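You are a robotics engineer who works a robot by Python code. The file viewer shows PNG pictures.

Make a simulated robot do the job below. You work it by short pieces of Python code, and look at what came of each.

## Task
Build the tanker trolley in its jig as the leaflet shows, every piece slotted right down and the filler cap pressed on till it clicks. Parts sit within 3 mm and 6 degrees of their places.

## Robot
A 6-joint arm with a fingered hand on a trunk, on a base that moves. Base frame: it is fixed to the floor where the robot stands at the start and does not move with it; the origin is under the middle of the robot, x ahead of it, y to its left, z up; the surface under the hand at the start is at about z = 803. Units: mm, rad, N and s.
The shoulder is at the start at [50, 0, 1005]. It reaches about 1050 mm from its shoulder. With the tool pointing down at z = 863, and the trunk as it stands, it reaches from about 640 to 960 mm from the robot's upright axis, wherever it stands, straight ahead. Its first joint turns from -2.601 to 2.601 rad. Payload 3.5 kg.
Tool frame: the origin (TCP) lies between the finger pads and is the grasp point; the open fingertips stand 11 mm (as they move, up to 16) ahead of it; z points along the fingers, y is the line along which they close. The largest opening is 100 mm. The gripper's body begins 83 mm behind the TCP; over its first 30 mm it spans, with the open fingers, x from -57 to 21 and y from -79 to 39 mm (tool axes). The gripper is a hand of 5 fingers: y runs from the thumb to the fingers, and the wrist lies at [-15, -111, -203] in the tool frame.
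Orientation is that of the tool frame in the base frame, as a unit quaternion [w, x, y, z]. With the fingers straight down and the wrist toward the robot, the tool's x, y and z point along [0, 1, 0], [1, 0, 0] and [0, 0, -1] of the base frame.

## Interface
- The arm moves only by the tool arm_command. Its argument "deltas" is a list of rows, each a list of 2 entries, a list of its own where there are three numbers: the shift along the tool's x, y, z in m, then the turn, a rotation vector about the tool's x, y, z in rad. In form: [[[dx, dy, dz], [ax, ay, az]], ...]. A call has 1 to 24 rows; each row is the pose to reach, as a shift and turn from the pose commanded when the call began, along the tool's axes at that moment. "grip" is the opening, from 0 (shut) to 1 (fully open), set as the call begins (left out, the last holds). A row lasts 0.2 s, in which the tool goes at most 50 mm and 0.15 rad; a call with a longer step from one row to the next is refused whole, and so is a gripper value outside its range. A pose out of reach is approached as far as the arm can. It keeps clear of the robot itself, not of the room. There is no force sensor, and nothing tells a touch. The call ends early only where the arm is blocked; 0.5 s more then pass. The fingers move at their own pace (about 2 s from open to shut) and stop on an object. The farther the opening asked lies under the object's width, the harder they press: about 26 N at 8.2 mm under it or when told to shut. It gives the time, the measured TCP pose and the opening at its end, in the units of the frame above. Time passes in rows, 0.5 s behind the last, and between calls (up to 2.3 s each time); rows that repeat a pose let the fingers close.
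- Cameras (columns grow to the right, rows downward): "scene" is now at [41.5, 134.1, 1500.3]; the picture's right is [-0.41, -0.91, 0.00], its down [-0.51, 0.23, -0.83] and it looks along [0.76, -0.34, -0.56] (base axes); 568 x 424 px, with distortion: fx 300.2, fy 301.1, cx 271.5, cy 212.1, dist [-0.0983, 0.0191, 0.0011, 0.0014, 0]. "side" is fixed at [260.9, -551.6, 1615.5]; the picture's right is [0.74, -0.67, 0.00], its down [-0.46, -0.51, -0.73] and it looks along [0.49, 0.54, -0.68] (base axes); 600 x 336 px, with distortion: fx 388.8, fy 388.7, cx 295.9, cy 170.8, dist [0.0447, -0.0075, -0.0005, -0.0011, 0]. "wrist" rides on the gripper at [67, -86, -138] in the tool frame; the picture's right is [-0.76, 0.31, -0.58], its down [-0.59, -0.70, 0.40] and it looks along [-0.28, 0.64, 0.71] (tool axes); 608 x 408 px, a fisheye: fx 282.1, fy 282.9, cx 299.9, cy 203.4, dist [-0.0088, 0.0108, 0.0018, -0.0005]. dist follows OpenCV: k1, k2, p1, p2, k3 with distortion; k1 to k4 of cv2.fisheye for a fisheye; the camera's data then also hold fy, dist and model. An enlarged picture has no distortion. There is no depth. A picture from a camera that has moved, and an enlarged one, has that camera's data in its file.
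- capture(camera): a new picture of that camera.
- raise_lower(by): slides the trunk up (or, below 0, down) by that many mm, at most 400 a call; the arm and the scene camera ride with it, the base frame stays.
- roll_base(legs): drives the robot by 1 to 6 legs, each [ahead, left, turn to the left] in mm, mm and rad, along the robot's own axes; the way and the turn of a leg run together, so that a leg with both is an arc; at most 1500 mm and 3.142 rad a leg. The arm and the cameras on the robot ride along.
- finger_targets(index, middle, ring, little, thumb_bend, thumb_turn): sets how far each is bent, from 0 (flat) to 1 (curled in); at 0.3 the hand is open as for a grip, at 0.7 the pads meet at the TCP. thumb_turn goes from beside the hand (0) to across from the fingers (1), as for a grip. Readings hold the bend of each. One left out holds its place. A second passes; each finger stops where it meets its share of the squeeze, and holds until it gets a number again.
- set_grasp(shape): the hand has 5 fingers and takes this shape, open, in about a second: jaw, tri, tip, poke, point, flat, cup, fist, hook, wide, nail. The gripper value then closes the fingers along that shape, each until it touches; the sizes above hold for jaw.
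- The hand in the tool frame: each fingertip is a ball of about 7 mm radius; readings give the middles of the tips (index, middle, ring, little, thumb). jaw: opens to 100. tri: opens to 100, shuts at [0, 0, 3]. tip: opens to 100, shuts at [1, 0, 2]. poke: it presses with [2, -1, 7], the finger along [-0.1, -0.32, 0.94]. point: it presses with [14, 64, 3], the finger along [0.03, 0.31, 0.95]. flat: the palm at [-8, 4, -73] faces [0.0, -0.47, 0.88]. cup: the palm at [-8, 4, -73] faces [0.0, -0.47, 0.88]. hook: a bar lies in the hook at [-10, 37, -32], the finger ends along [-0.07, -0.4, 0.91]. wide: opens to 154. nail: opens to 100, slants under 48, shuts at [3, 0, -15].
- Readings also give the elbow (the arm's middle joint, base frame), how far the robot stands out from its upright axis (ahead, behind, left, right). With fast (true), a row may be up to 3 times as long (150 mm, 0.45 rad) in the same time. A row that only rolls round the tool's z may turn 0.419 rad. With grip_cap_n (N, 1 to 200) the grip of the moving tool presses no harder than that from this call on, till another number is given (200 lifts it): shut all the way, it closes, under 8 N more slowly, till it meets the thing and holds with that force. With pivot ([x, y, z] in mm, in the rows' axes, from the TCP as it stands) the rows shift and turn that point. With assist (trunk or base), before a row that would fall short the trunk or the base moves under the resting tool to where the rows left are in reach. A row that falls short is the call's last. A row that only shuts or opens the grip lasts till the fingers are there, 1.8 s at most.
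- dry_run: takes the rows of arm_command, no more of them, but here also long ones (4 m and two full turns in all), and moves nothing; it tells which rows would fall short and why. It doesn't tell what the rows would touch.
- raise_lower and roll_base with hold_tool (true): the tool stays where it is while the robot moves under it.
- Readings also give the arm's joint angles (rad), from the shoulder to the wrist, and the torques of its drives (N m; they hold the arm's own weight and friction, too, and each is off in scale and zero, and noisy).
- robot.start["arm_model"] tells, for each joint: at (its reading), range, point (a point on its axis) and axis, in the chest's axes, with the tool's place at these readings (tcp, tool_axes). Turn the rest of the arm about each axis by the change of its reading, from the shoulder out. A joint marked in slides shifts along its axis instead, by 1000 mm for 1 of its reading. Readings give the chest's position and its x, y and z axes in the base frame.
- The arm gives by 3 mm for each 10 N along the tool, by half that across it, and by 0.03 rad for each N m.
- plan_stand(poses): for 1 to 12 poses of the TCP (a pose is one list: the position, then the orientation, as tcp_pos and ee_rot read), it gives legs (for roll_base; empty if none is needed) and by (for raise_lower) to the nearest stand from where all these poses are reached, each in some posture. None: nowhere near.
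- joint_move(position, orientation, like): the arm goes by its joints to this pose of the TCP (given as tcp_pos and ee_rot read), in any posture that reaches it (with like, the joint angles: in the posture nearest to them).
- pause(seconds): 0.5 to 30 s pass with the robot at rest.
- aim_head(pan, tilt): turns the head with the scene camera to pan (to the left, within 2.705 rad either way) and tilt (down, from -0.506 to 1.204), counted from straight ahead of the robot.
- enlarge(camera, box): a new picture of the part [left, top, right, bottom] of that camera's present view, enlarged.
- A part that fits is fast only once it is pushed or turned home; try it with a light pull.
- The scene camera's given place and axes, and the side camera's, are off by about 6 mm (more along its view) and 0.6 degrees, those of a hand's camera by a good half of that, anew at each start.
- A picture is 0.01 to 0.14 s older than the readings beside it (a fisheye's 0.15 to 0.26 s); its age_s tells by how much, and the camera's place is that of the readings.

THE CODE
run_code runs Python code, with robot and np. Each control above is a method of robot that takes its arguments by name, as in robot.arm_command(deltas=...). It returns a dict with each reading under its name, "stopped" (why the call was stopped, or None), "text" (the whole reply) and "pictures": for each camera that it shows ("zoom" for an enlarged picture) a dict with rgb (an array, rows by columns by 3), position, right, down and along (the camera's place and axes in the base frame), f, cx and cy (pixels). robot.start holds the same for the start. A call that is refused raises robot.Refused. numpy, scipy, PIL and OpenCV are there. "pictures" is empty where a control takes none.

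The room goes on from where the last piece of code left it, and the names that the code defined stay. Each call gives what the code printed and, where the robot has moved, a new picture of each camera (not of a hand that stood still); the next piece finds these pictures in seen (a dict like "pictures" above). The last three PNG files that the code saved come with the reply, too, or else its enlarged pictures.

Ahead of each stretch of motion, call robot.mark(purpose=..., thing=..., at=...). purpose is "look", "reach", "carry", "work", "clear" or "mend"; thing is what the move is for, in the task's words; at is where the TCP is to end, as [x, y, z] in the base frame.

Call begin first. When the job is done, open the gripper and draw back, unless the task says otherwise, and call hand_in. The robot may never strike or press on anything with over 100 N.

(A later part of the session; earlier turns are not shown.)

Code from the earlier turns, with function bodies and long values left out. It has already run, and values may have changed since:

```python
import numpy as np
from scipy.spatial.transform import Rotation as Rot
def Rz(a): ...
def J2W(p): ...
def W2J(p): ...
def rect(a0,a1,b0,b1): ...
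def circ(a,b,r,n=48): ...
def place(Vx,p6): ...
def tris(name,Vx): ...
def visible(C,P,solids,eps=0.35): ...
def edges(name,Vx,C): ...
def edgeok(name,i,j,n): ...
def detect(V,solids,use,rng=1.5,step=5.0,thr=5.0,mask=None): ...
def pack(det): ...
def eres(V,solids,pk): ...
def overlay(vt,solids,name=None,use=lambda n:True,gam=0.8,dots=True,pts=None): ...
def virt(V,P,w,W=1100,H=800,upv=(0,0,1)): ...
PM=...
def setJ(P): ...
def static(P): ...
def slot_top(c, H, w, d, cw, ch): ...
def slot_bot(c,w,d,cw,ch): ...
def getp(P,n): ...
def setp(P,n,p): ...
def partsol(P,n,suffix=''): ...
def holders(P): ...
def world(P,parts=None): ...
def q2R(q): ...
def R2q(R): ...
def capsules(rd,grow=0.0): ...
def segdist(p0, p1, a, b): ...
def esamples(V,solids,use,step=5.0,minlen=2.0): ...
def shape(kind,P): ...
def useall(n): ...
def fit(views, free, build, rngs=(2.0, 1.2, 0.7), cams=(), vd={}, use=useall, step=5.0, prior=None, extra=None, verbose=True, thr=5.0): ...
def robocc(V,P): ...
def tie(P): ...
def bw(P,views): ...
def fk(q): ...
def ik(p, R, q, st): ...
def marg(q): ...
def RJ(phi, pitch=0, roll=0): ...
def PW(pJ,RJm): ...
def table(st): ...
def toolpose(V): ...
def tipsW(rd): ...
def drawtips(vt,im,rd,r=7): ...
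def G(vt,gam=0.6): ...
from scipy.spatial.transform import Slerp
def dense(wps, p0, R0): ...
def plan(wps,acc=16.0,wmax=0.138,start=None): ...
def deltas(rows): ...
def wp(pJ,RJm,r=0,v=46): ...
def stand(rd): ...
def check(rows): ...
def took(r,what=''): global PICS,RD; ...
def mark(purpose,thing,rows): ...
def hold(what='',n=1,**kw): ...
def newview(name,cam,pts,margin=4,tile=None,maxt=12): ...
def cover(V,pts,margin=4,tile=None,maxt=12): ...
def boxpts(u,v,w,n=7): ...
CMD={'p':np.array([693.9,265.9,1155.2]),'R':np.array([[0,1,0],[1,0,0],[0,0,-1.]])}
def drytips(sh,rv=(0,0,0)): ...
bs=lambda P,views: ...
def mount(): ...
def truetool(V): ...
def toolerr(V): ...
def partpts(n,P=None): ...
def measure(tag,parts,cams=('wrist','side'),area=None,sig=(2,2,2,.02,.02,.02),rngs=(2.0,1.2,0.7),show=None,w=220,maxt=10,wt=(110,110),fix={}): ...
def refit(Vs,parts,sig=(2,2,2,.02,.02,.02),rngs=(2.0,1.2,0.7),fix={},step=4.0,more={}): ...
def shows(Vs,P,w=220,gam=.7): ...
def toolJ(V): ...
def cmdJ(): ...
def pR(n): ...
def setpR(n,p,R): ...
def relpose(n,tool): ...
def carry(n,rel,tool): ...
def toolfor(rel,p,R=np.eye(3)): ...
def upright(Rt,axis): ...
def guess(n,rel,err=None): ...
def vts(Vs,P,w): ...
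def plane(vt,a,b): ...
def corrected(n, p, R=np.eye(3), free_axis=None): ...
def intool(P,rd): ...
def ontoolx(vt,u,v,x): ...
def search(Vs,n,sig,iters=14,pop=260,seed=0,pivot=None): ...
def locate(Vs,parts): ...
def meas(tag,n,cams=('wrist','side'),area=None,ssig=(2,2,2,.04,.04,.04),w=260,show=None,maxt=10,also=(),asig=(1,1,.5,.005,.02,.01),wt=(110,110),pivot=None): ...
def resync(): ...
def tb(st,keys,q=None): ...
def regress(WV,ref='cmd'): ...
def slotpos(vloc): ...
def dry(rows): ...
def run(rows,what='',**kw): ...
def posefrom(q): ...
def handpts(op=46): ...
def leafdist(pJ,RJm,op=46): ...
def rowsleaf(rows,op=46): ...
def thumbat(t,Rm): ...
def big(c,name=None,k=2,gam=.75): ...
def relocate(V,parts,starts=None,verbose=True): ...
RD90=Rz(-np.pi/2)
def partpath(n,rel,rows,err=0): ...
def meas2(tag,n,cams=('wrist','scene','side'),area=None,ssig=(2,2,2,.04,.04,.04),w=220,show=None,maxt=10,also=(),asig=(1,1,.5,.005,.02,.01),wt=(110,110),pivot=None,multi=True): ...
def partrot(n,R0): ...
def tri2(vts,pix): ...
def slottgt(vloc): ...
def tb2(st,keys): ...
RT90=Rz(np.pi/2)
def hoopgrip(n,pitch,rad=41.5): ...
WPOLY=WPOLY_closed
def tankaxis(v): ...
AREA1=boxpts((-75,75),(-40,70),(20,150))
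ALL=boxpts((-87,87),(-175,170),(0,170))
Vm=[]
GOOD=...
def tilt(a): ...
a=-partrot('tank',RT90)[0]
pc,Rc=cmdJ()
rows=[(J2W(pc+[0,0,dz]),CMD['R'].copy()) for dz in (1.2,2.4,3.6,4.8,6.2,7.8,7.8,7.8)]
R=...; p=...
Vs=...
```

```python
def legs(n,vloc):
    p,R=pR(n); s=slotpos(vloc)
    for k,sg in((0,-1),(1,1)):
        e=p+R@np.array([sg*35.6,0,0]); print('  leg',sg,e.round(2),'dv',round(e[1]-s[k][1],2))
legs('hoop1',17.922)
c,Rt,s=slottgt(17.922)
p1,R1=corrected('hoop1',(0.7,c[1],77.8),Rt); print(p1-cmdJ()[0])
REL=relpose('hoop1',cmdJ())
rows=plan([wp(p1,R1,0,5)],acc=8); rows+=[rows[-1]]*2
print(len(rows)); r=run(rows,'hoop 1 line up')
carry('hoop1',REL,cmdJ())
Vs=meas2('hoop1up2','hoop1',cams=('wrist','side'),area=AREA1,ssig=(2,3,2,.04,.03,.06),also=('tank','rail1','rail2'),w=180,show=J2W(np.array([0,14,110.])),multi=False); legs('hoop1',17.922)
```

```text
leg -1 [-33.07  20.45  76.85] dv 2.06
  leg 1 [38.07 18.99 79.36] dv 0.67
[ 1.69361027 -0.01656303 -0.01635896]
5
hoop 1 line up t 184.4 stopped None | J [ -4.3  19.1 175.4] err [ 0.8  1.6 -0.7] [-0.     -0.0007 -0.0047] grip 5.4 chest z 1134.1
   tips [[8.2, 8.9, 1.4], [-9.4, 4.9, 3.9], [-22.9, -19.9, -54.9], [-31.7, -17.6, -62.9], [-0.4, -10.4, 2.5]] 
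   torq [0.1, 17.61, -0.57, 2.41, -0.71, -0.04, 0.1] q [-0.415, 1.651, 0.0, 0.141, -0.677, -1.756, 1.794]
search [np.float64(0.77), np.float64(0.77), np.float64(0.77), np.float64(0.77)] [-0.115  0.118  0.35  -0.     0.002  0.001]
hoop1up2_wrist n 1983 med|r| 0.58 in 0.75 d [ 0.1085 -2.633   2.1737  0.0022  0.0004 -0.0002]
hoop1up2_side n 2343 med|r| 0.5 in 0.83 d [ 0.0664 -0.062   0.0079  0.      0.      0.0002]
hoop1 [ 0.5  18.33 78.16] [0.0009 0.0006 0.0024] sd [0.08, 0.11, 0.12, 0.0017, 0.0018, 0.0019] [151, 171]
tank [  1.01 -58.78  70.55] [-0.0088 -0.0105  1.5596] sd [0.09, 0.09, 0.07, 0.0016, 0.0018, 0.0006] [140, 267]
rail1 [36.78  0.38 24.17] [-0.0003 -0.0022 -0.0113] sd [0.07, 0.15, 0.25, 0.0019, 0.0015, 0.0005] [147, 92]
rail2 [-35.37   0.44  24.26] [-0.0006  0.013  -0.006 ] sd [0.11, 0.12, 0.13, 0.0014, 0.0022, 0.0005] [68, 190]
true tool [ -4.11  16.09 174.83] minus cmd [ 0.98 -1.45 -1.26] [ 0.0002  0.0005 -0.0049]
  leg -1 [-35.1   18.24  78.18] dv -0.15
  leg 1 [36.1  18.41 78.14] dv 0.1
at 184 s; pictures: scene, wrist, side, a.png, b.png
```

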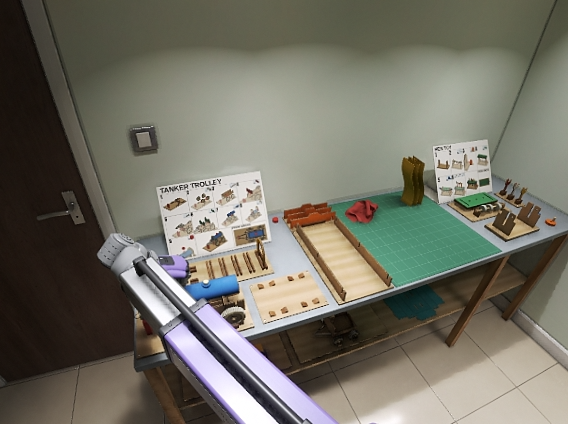

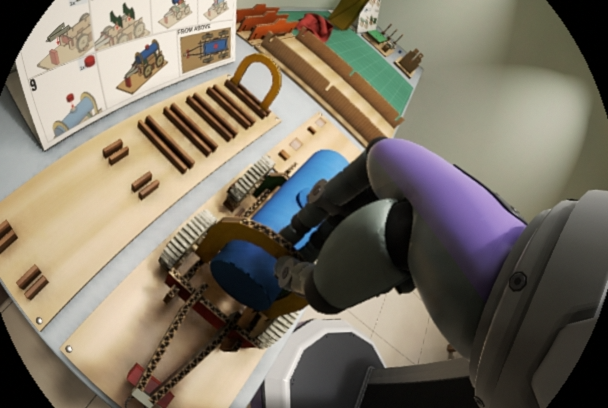

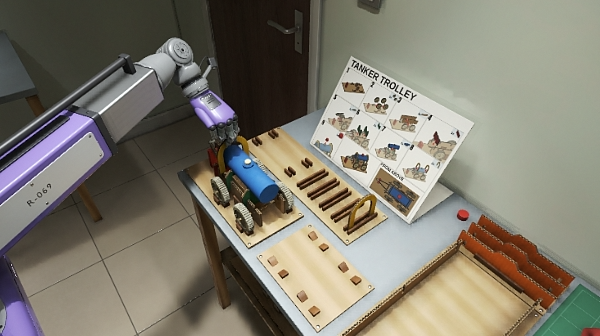

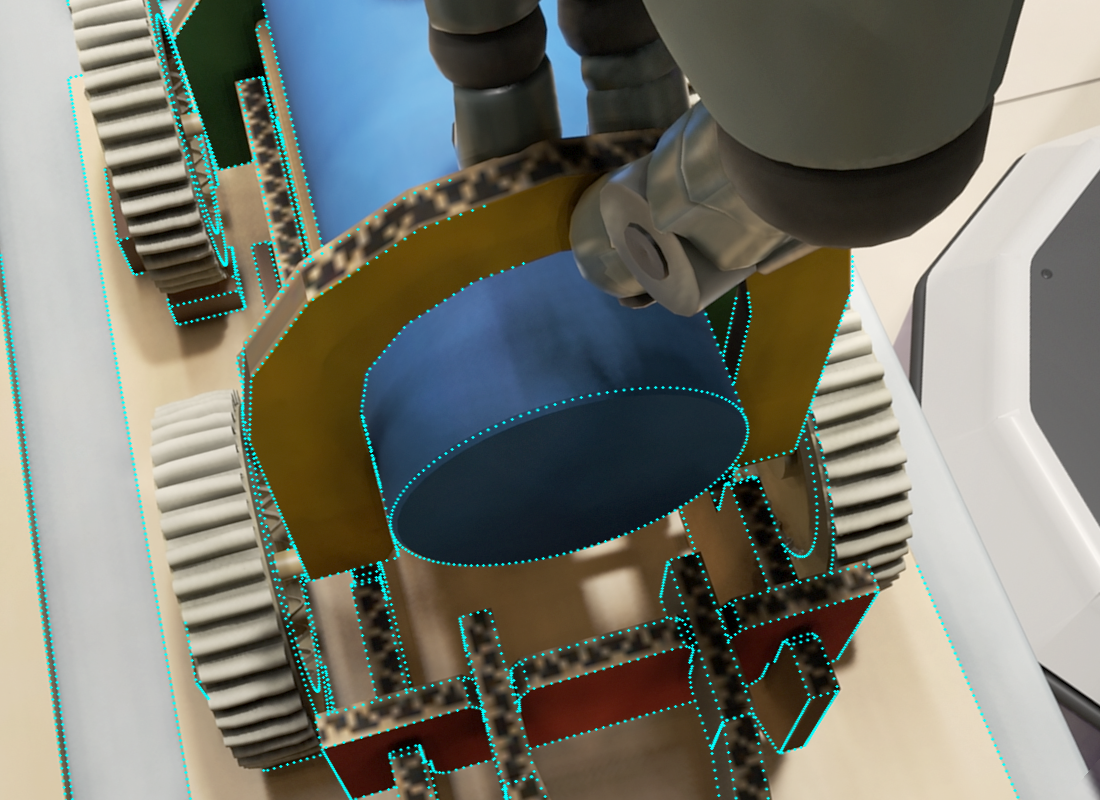

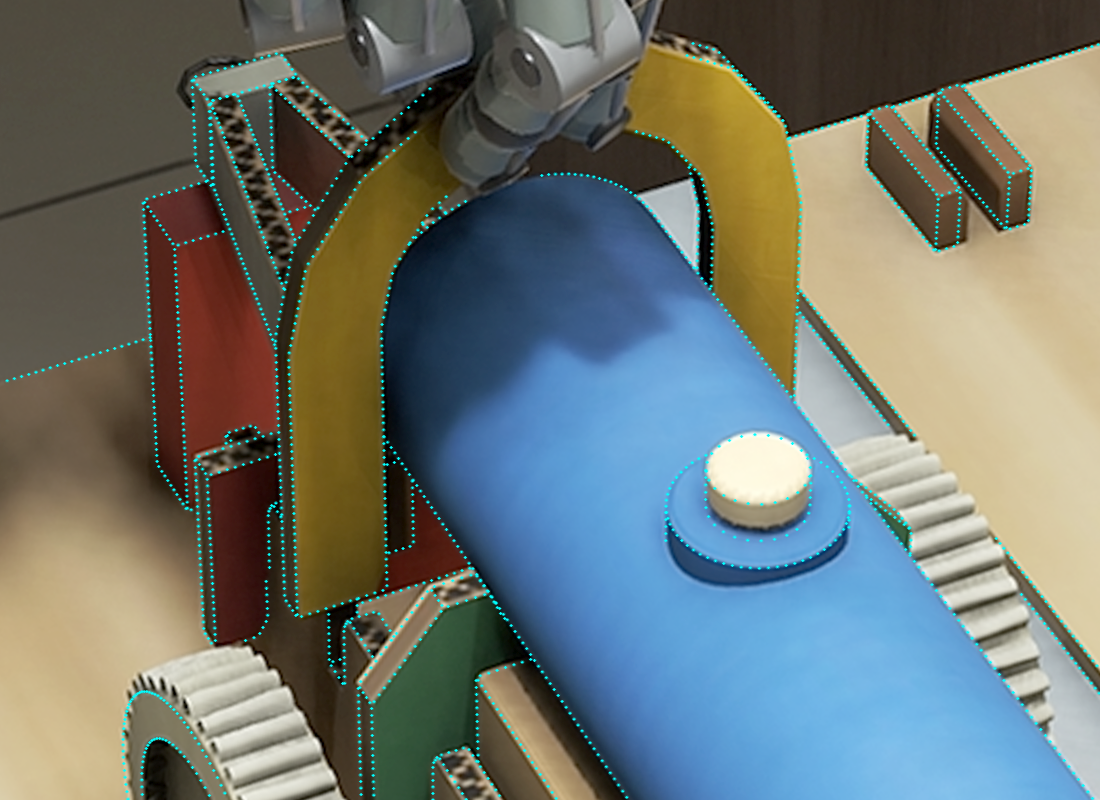

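```python
pc,Rc=cmdJ(); REL=relpose('hoop1',cmdJ())
rows=[(J2W(pc+[0,0,-dz]),CMD['R'].copy()) for dz in (3,5.8,5.8,5.8)]
mark('carry','yellow hoop',J2W(pc-[0,0,18.7])); r=run(rows,'hoop 1 dip')
carry('hoop1',REL,cmdJ())
Vs=meas2('hoop1dip','hoop1',cams=('wrist','side'),area=AREA1,ssig=(2,3,2,.04,.03,.06),also=('tank','rail1','rail2'),w=180,show=J2W(np.array([0,14,105.])),multi=False); legs('hoop1',17.922)
```

```text
hoop 1 dip t 185.3 stopped None | J [ -5.7  17.9 169.8] err [-0.6  0.3 -0.5] [-0.     -0.0007 -0.0047] grip 5.4 chest z 1134.1
   tips [[8.2, 8.9, 1.4], [-9.4, 4.9, 3.9], [-22.9, -19.9, -54.9], [-31.7, -17.6, -62.9], [-0.4, -10.4, 2.5]] 
   torq [0.17, 18.05, -0.52, 2.08, -0.7, -0.1, 0.03] q [-0.414, 1.642, 0.0, 0.141, -0.675, -1.747, 1.799]
search [np.float64(0.766), np.float64(0.765), np.float64(0.765), np.float64(0.765)] [ 0.416 -0.02   0.217  0.001  0.     0.001]
hoop1dip_wrist n 2005 med|r| 0.65 in 0.78 d [ 0.4034 -2.5988  2.9504 -0.0002  0.0019  0.0006]
hoop1dip_side n 2324 med|r| 0.52 in 0.83 d [ 0.0663 -0.0591  0.0026  0.      0.      0.0001]
hoop1 [ 1.15 18.37 72.48] [ 0.0051 -0.0039  0.0009] sd [0.08, 0.1, 0.12, 0.0016, 0.0019, 0.0018] [140, 159]
tank [  1.01 -58.71  70.6 ] [-0.0089 -0.0113  1.56  ] sd [0.09, 0.1, 0.07, 0.0016, 0.0018, 0.0005] [142, 259]
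rail1 [36.72  0.32 24.21] [-0.0009 -0.002  -0.0115] sd [0.07, 0.14, 0.25, 0.0019, 0.0015, 0.0005] [149, 91]
rail2 [-35.44   0.37  24.38] [-0.0005  0.0135 -0.0059] sd [0.12, 0.12, 0.13, 0.0014, 0.0022, 0.0005] [65, 189]
true tool [ -3.85  15.68 169.24] minus cmd [ 1.24 -1.85 -1.04] [-0.0003 -0.0002 -0.0047]
  leg -1 [-34.45  18.33  72.35] dv 0.03
  leg 1 [36.75 18.4  72.62] dv 0.11
at 185 s; pictures: scene, wrist, side, a.png, b.png
```

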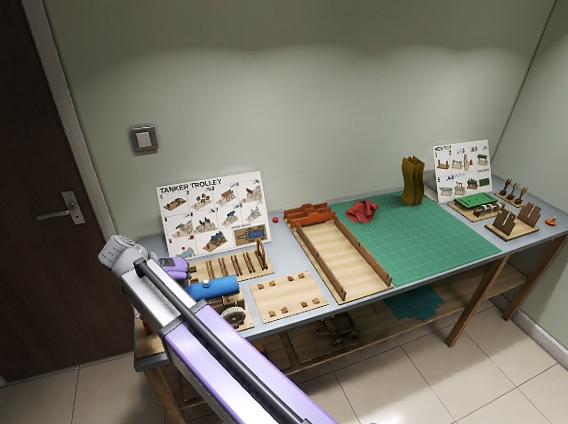

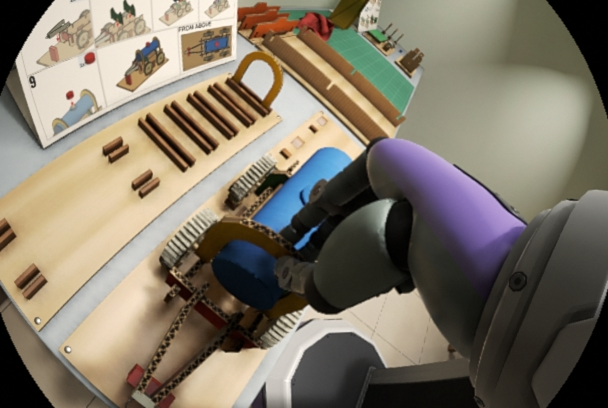

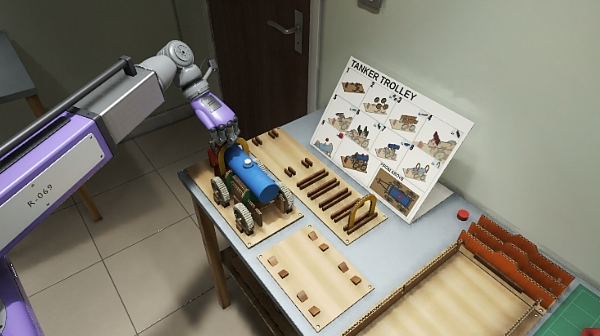

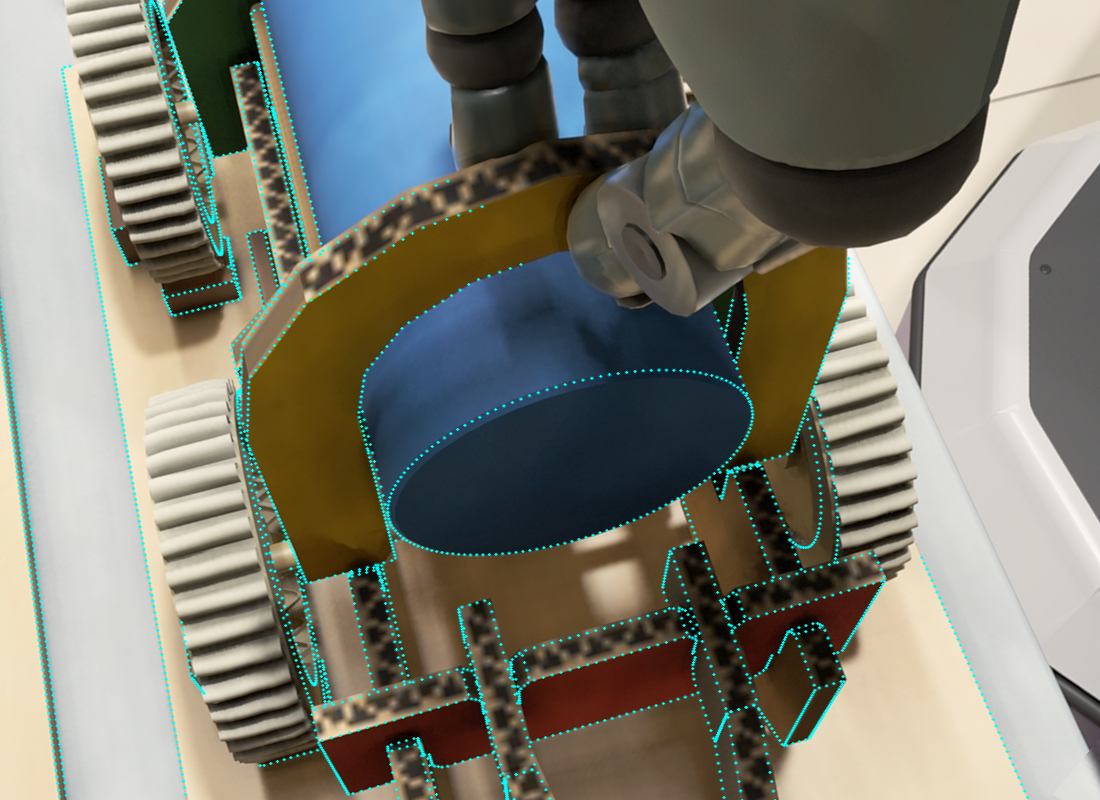

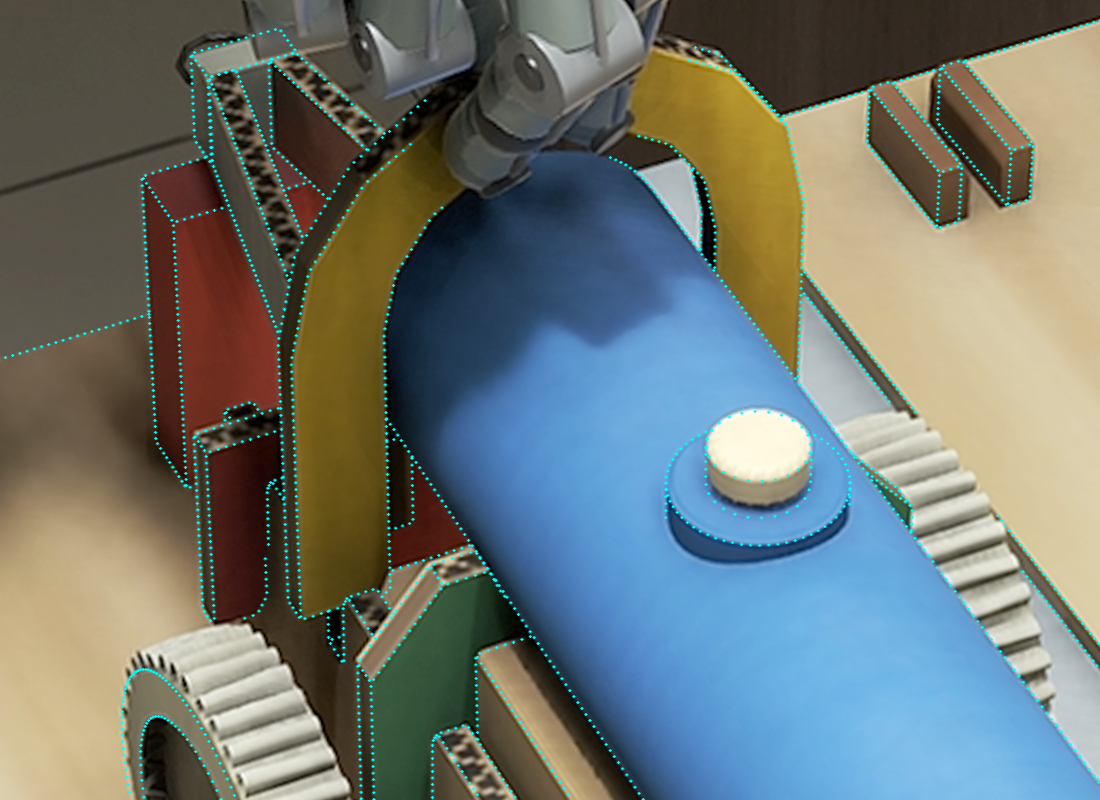

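```python
p1,R1=corrected('hoop1',(0.1,18.35,59.7),Rz(-0.002)); REL=relpose('hoop1',cmdJ())
rows=plan([wp(p1,R1,0,4)],acc=4); rows+=[rows[-1]]*2
print([W2J(p).round(1).tolist() for p,R in rows]); r=run(rows,'hoop 1 seat')
carry('hoop1',REL,cmdJ())
Vs=meas2('hoop1seat','hoop1',cams=('wrist','side'),area=AREA1,ssig=(2,2,2,.03,.03,.03),also=('tank','rail1','rail2'),w=180,show=J2W(np.array([0,14,100.])),multi=False); legs('hoop1',17.922)
```

```text
[[-5.2, 17.6, 168.9], [-5.3, 17.7, 165.6], [-5.5, 17.9, 162.2], [-5.7, 18.0, 158.9], [-5.8, 18.0, 157.5], [-5.8, 18.0, 157.5], [-5.8, 18.0, 157.5]]
hoop 1 seat t 186.8 stopped None | J [ -4.6  18.2 157.6] err [1.2 0.1 0. ] [-0.0056 -0.0001 -0.0022] grip 5.3 chest z 1134.0
   tips [[8.2, 8.9, 1.4], [-9.5, 4.6, 4.5], [-22.9, -19.9, -54.9], [-31.7, -17.6, -62.9], [-1.3, -10.3, 3.3]] 
   torq [0.62, 18.11, -0.44, 1.43, -0.71, -0.07, 0.07] q [-0.419, 1.621, 0.0, 0.141, -0.681, -1.74, 1.81]
search [np.float64(0.777), np.float64(0.777), np.float64(0.777), np.float64(0.777)] [-1.005  0.295  1.016 -0.009  0.007  0.006]
hoop1seat_wrist n 2115 med|r| 0.64 in 0.76 d [-0.0306 -2.2559  1.3464  0.0021 -0.0018  0.0012]
hoop1seat_side n 2277 med|r| 0.55 in 0.81 d [ 0.0739 -0.0555  0.0173  0.      0.      0.0001]
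hoop1 [-1.41 18.17 60.49] [-0.0078  0.0089  0.0058] sd [0.08, 0.14, 0.13, 0.0019, 0.0019, 0.0023] [131, 139]
tank [  0.95 -58.38  70.64] [-0.0109 -0.0207  1.5714] sd [0.06, 0.11, 0.08, 0.0014, 0.0014, 0.0006] [162, 253]
rail1 [36.25  0.3  24.2 ] [-0.0016  0.0008 -0.0084] sd [0.08, 0.16, 0.24, 0.002, 0.0016, 0.0005] [135, 93]
rail2 [-35.77   0.32  24.36] [-0.001   0.0123 -0.0033] sd [0.12, 0.13, 0.14, 0.0015, 0.0022, 0.0006] [60, 181]
true tool [ -4.93  16.51 157.22] minus cmd [ 0.83 -1.53 -0.31] [-0.0046 -0.     -0.0019]
  leg -1 [-37.    17.96  60.81] dv -0.32
  leg 1 [34.19 18.37 60.17] dv 0.08
at 187 s; pictures: scene, wrist, side, a.png, b.png
```

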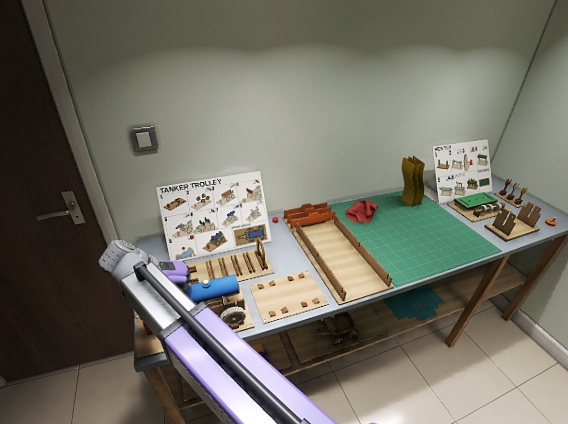

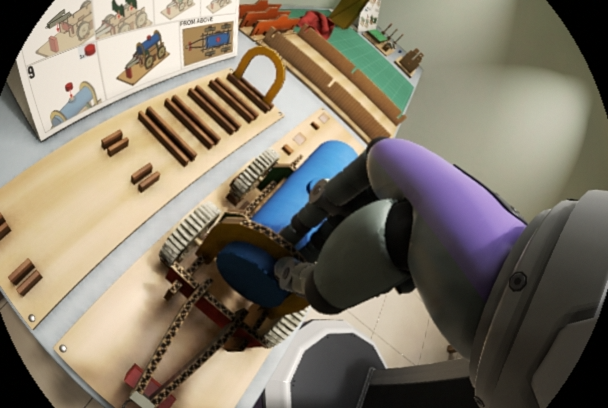

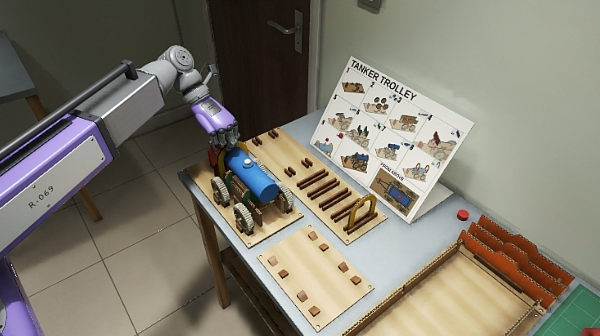

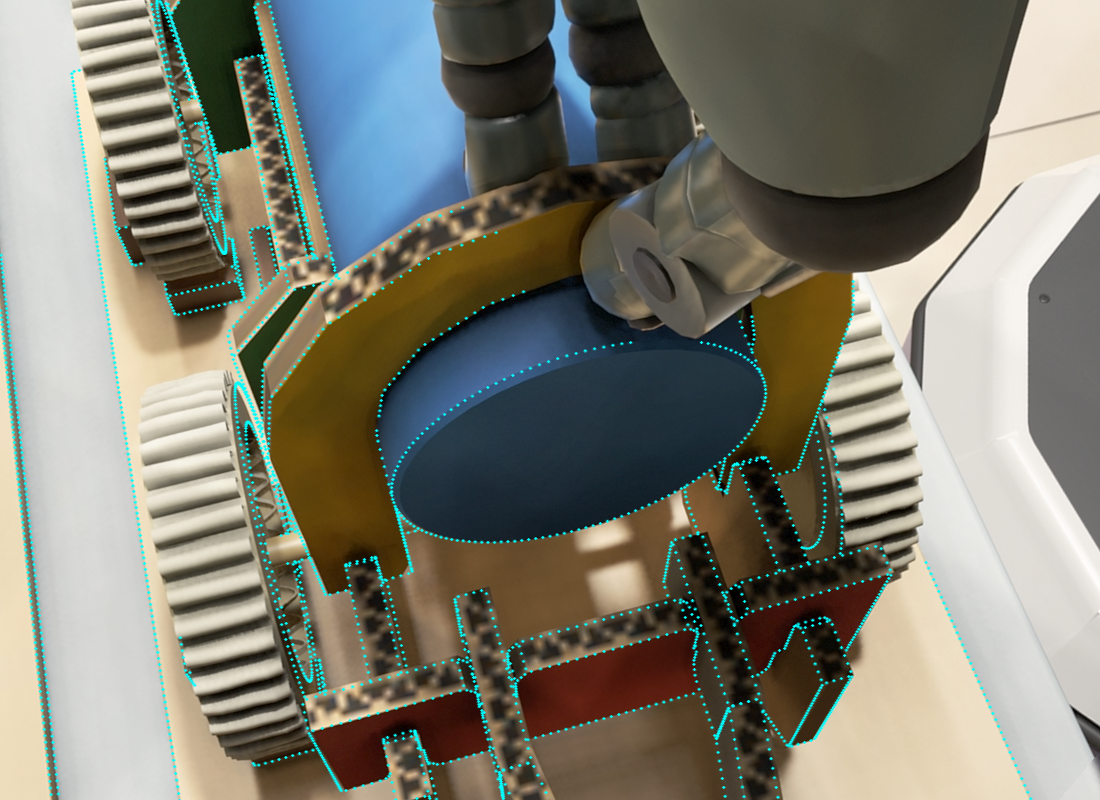

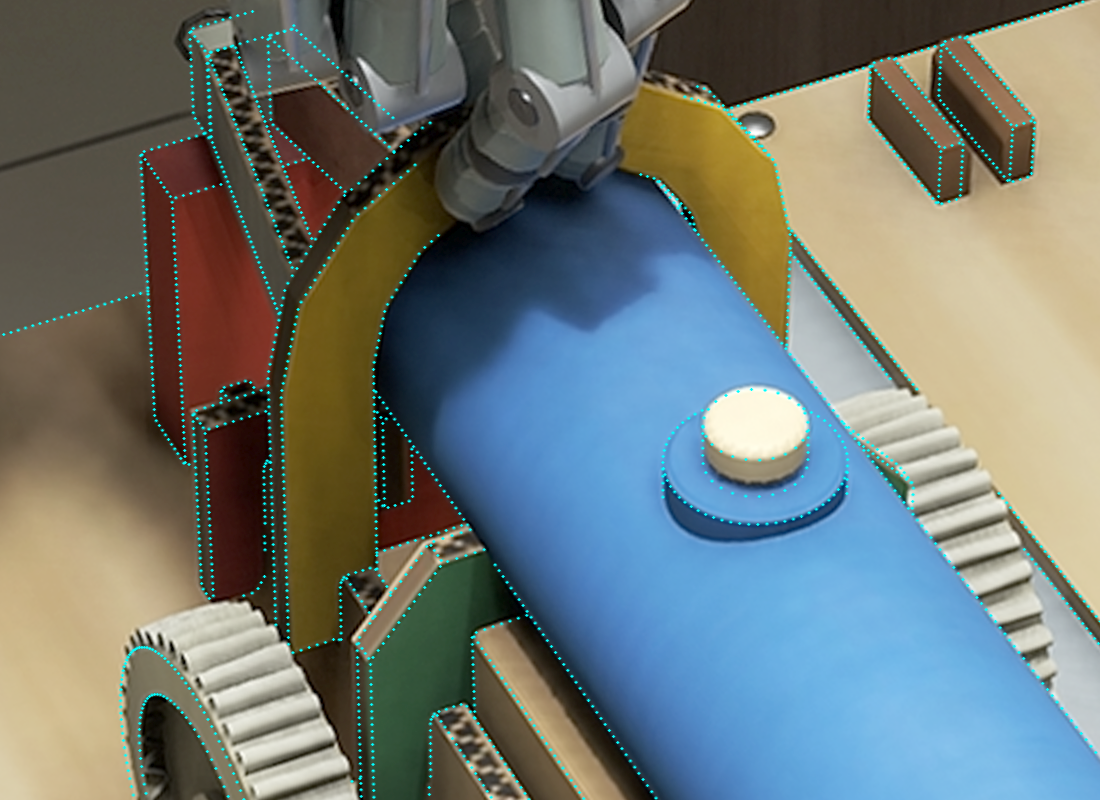

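```python
pc,Rc=cmdJ(); REL=relpose('hoop1',cmdJ())
rows=[(J2W(pc+[0.9,-0.3,-1.4]),CMD['R'].copy())]*3
r=run(rows,'hoop 1 seat 2')
carry('hoop1',REL,cmdJ())
Vs=meas2('hoop1seat2','hoop1',cams=('wrist','side'),area=AREA1,ssig=(1,1,1,.02,.02,.02),also=('tank','rail1','rail2'),w=180,show=J2W(np.array([0,14,100.])),multi=False); legs('hoop1',17.922)
```

```text
hoop 1 seat 2 t 187.5 stopped None | J [ -6.2  17.8 157.1] err [-1.3  0.1  0.9] [-0.0053 -0.0021 -0.0022] grip 5.5 chest z 1134.1
   tips [[8.2, 8.9, 1.4], [-11.8, 4.1, 4.9], [-22.9, -19.9, -54.9], [-31.7, -17.6, -62.9], [-1.3, -10.3, 3.3]] 
   torq [0.36, 17.01, -0.55, 2.1, -0.7, -0.09, 0.08] q [-0.415, 1.62, 0.0, 0.141, -0.681, -1.737, 1.81]
search [np.float64(0.76), np.float64(0.759), np.float64(0.759), np.float64(0.759)] [-0.764 -0.281 -0.042  0.009 -0.001 -0.007]
hoop1seat2_wrist n 2121 med|r| 0.69 in 0.73 d [-0.5166 -2.2958  2.7255  0.0014  0.0002  0.0002]
hoop1seat2_side n 2265 med|r| 0.58 in 0.81 d [ 0.091  -0.0598  0.0299  0.     -0.      0.    ]
hoop1 [-1.24 18.26 59.04] [0.0054 0.008  0.0049] sd [0.1, 0.13, 0.13, 0.0019, 0.0021, 0.0023] [118, 136]
tank [  0.96 -58.58  70.53] [-0.0138 -0.0174  1.5692] sd [0.06, 0.1, 0.08, 0.0014, 0.0014, 0.0006] [163, 248]
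rail1 [35.82  0.3  24.09] [-0.0015  0.0058 -0.0061] sd [0.08, 0.15, 0.23, 0.0019, 0.0016, 0.0006] [136, 94]
rail2 [-35.86   0.35  24.25] [-0.0011  0.0127 -0.0022] sd [0.11, 0.12, 0.13, 0.0014, 0.0021, 0.0006] [61, 182]
true tool [ -4.25  15.33 155.32] minus cmd [ 0.61 -2.41 -0.81] [-0.0056 -0.0004 -0.0023]
  leg -1 [-36.84  18.08  59.33] dv -0.24
  leg 1 [34.35 18.43 58.76] dv 0.14
at 188 s; pictures: scene, wrist, side, a.png, b.png
```

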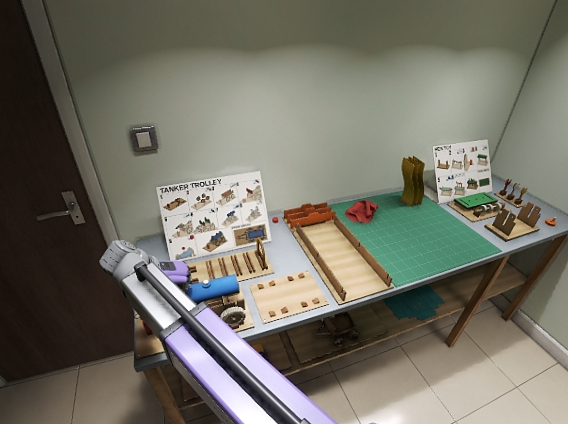

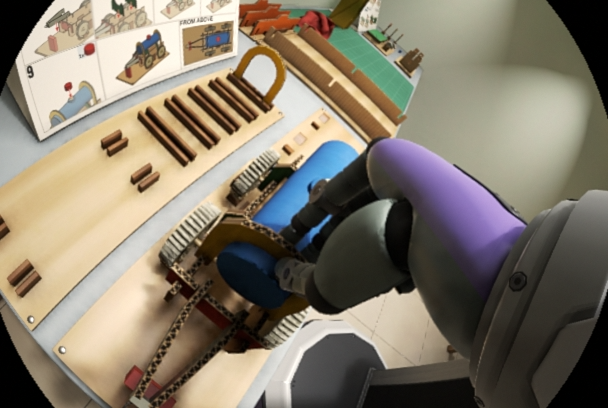

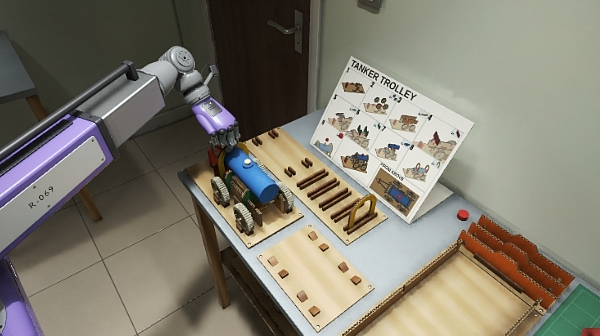

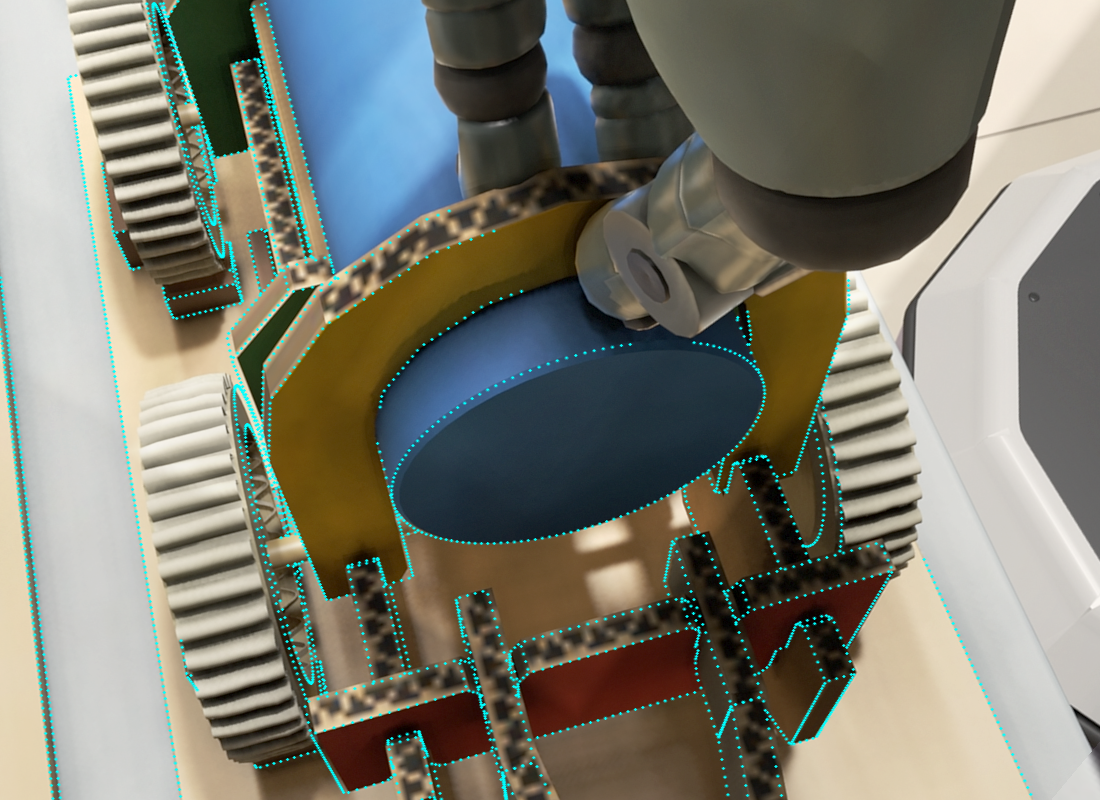

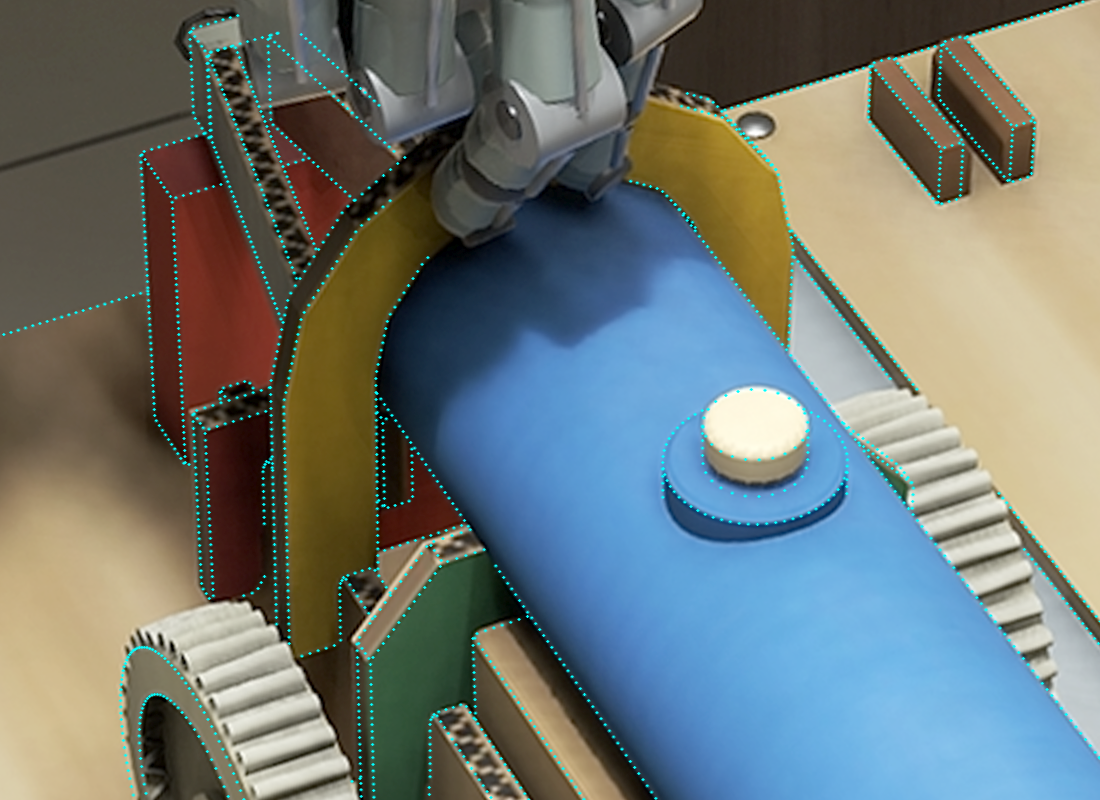

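```python
mark('clear','yellow hoop',J2W(cmdJ()[0]+[0,0,35]))
r=hold('release',1,grip=0.24)
Vs=meas2('hoop1rel','hoop1',cams=('wrist','side'),area=AREA1,ssig=(1,1,1,.04,.02,.02),also=('tank','rail1','rail2'),w=180,show=J2W(np.array([0,14,110.])),multi=False); legs('hoop1',17.922)
```

```text
release t 189.3 stopped None | J [ -6.1  17.9 156.9] err [-1.2  0.2  0.7] [-0.0056 -0.0001 -0.0022] grip 21.9 chest z 1134.0
   tips [[9.2, 21.4, 4.8], [-8.5, 18.5, 3.8], [-24.5, -16.1, -40.7], [-32.9, -16.1, -49.1], [0.4, -19.6, 3.7]] 
   torq [0.35, 17.67, -0.39, 1.39, -0.75, -0.11, 0.06] q [-0.415, 1.62, 0.0, 0.141, -0.681, -1.737, 1.81]
search [np.float64(0.725), np.float64(0.724), np.float64(0.724), np.float64(0.723)] [ 0.32   0.529 -0.474 -0.007 -0.009 -0.007]
hoop1rel_wrist n 2128 med|r| 0.68 in 0.74 d [-0.4018 -2.3581  2.696   0.0014  0.0006  0.0004]
hoop1rel_side n 2271 med|r| 0.57 in 0.8 d [ 0.0932 -0.0609  0.0336  0.     -0.      0.0001]
hoop1 [-0.51 18.44 58.48] [-0.0008  0.0048  0.0051] sd [0.1, 0.14, 0.15, 0.0019, 0.0022, 0.0025] [122, 132]
tank [  0.93 -58.52  70.43] [-0.0133 -0.0164  1.5691] sd [0.06, 0.11, 0.08, 0.0014, 0.0016, 0.0006] [162, 246]
rail1 [35.63  0.14 23.94] [-0.0028  0.005  -0.0045] sd [0.1, 0.15, 0.23, 0.0019, 0.0019, 0.0006] [130, 95]
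rail2 [-35.85   0.26  24.23] [-0.0013  0.0129 -0.0027] sd [0.11, 0.12, 0.13, 0.0014, 0.0021, 0.0005] [62, 182]
true tool [ -4.09  15.38 155.14] minus cmd [ 0.77 -2.37 -0.99] [-0.0055 -0.0002 -0.0019]
  leg -1 [-36.11  18.25  58.65] dv 0.01
  leg 1 [35.08 18.62 58.31] dv 0.42
at 189 s; pictures: scene, wrist, side, a.png, b.png
```

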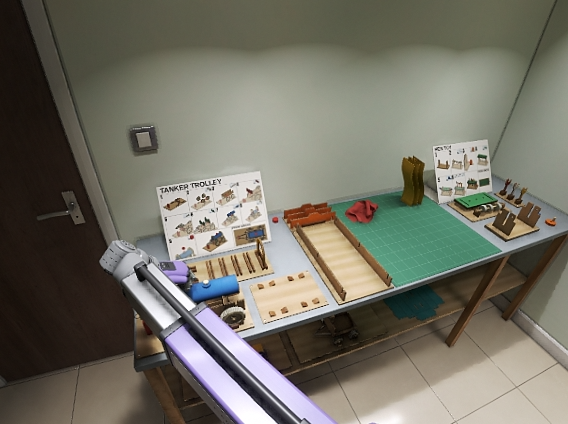

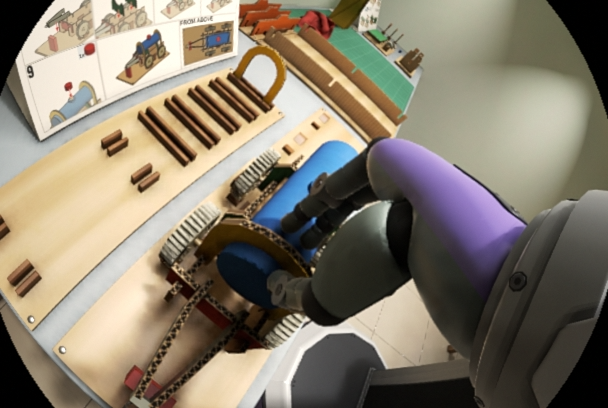

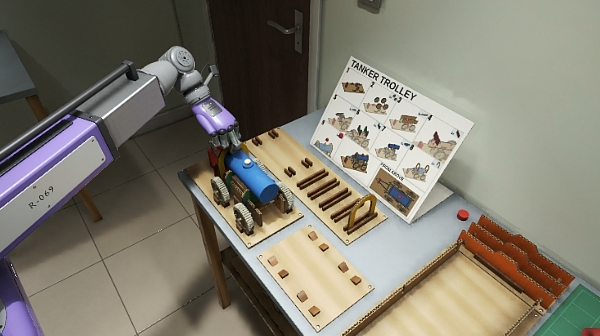

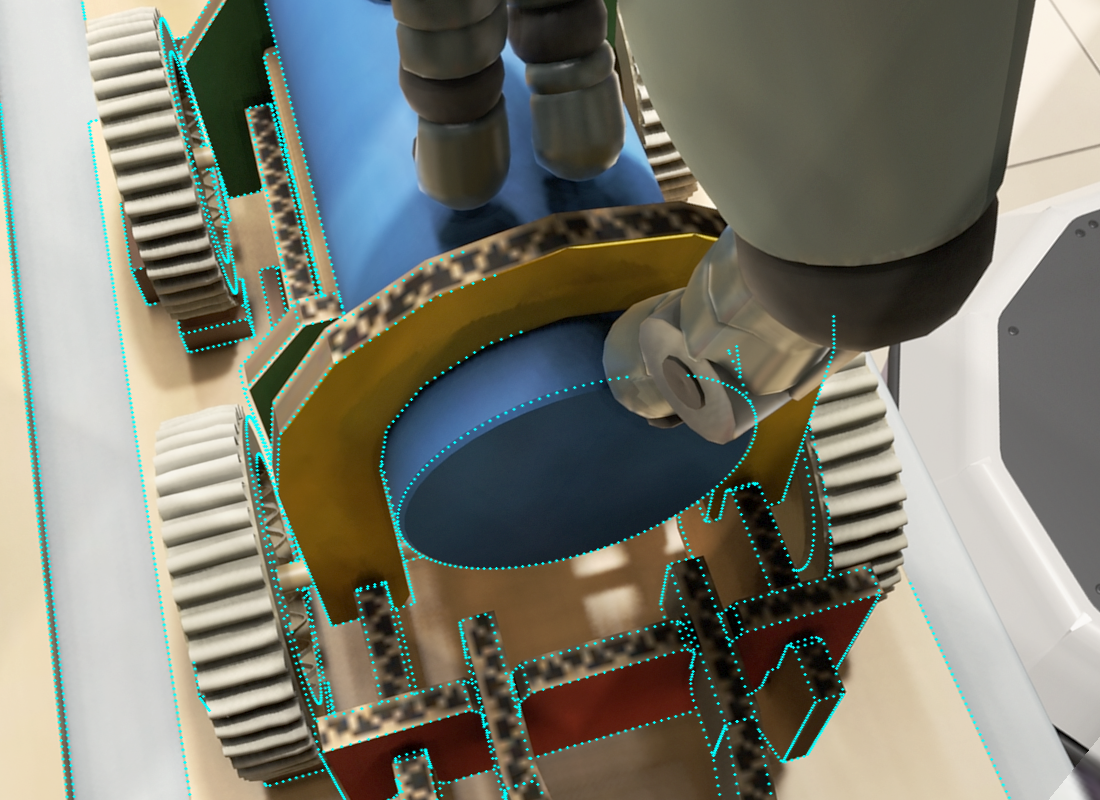

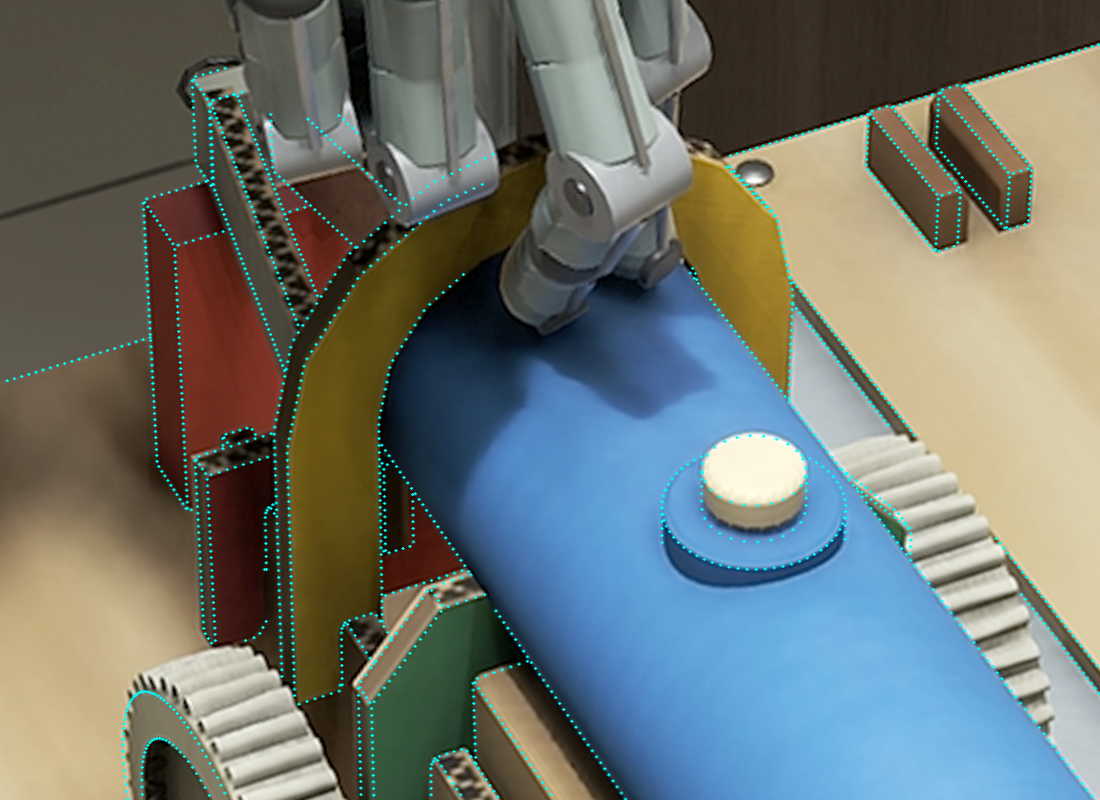

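```python
pc,Rc=cmdJ(); Rh2=RJ(-90,0,0); Rm=Slerp([0,1],Rot.from_matrix([Rc,Rh2]))
gh=hoopgrip('hoop2',0); print(gh,pR('hoop2')[0],partrot('hoop2',np.eye(3)))
hov=gh+[0,0,22]
wps=[wp(pc+[0,0,38],Rc,14,20),wp((120,-180,190),Rm(0.7).as_matrix(),60,46),wp(hov+[-6,10,22],Rh2,15,32),wp(hov,Rh2,0,16)]
rows=plan(wps,acc=11); rows+=[rows[-1]]*2
print(len(rows),check(rows),rowsleaf(rows,24),[W2J(p).round(0).tolist() for p,R in rows])
mark('reach','yellow hoop',J2W(gh)); r=run(rows,'to hoop 2')
V2=meas2('hoop1check','hoop1',cams=('scene','side'),area=ALL,ssig=(1,1,1,.04,.02,.02),also=('tank','sad1','sad2','rail1','rail2','cross','draw'),w=160); print(partrot('tank',RT90))
Vs=meas2('hoop2hover','hoop2',cams=('wrist','side'),area=boxpts((110,265),(-330,-150),(0,100)),ssig=None,w=200,show=J2W(np.array([189,-288,85.])))
```

```text
[ 188.27630335 -287.83847257   95.2222311 ] [ 188.27630335 -287.83847257   -2.47103295] [-0.0015 -0.0015  0.0004]
rows 17 joint margins [2.145 0.732 0.033 2.179 0.23  1.193]
17 0.03260056879057177 (np.float64(130.4), [8.0, 19.0, 4.0]) [[-5.0, 18.0, 161.0], [-5.0, 18.0, 176.0], [-0.0, 11.0, 193.0], [16.0, -16.0, 193.0], [38.0, -50.0, 193.0], [61.0, -87.0, 192.0], [84.0, -123.0, 191.0], [106.0, -158.0, 189.0], [126.0, -189.0, 181.0], [143.0, -216.0, 171.0], [158.0, -239.0, 159.0], [172.0, -262.0, 147.0], [183.0, -279.0, 134.0], [187.0, -286.0, 122.0], [188.0, -288.0, 117.0], [188.0, -288.0, 117.0], [188.0, -288.0, 117.0]]
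to hoop 2 t 193.3 stopped None | J [ 188.4 -288.5  117.5] err [ 0.2 -0.6  0.2] [-0.0001  0.002  -0.0034] grip 21.9 chest z 1135.4
   tips [[9.5, 18.7, 3.4], [-8.5, 18.5, 3.8], [-24.5, -16.1, -40.7], [-32.9, -16.1, -49.1], [0.4, -19.6, 3.7]] 
   torq [0.53, 21.85, -0.48, 0.39, -0.72, 0.07, 0.04] q [0.091, 1.567, 0.0, 0.297, -0.648, -1.562, 1.569]
search [np.float64(0.729), np.float64(0.729), np.float64(0.728), np.float64(0.728)] [ 0.228  0.14   0.001 -0.009  0.007 -0.01 ]
hoop1check_scene n 3218 med|r| 0.41 in 0.87 d [ 0.1046  0.4165  0.0057  0.0002 -0.0001  0.    ]
hoop1check_side n 1747 med|r| 0.39 in 0.88 d [ 0.0167 -0.0301  0.0042 -0.     -0.     -0.0001]
hoop1 [-0.75 17.98 58.26] [-0.0093  0.0196 -0.0062] sd [1.57, 0.25, 1.57, 0.0028, 0.0244, 0.0026] [141, 0]
tank [  0.28 -58.59  71.05] [-0.0124 -0.0088  1.5678] sd [0.18, 0.18, 0.19, 0.0029, 0.0037, 0.0019] [227, 107]
sad1 [  0.24 -17.38  45.4 ] [-0.005   0.0027 -0.0026] sd [0.21, 0.19, 0.43, 0.0038, 0.0068, 0.0051] [55, 15]
sad2 [  -0.25 -100.92   45.75] [-0.0001  0.0037  0.0052] sd [0.16, 0.21, 0.19, 0.0031, 0.0035, 0.0044] [46, 65]
rail1 [35.4   0.32 23.93] [-0.0021  0.0115 -0.0018] sd [0.31, 0.19, 0.35, 0.0022, 0.003, 0.0019] [58, 95]
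rail2 [-35.99   0.37  24.46] [-0.0004  0.0152 -0.0029] sd [0.18, 0.12, 0.25, 0.0019, 0.0022, 0.0012] [210, 148]
cross [ 0.72 49.58 45.  ] [-0.001  -0.0002 -0.0022] sd [0.53, 0.15, 0.46, 0.0036, 0.0083, 0.0021] [116, 0]
draw [ 0.53 50.01 64.39] [-0.0112  0.0066 -1.5785] sd [0.39, 0.13, 0.44, 0.0037, 0.0054, 0.0037] [280, 0]
[-0.0023 -0.0135 -0.003 ]
hoop2hover_wrist n 1669 med|r| 0.53 in 0.73 d [-1.0909 -0.3228  0.3463  0.0012  0.0007  0.0008]
hoop2hover_side n 1907 med|r| 0.28 in 0.9 d [-0.0008 -0.0179  0.0156 -0.     -0.      0.0001]
hoop2 [ 188.28 -287.83   -2.92] [-0.0028 -0.0004 -0.0011] sd [0.12, 0.14, 0.16, 0.0018, 0.0025, 0.0013] [149, 172]
true tool [ 188.79 -287.3   116.71] minus cmd [ 0.51  0.54 -0.51] [-0.0021  0.0002 -0.0035]
at 193 s; pictures: scene, wrist, side, a.png, b.png
```

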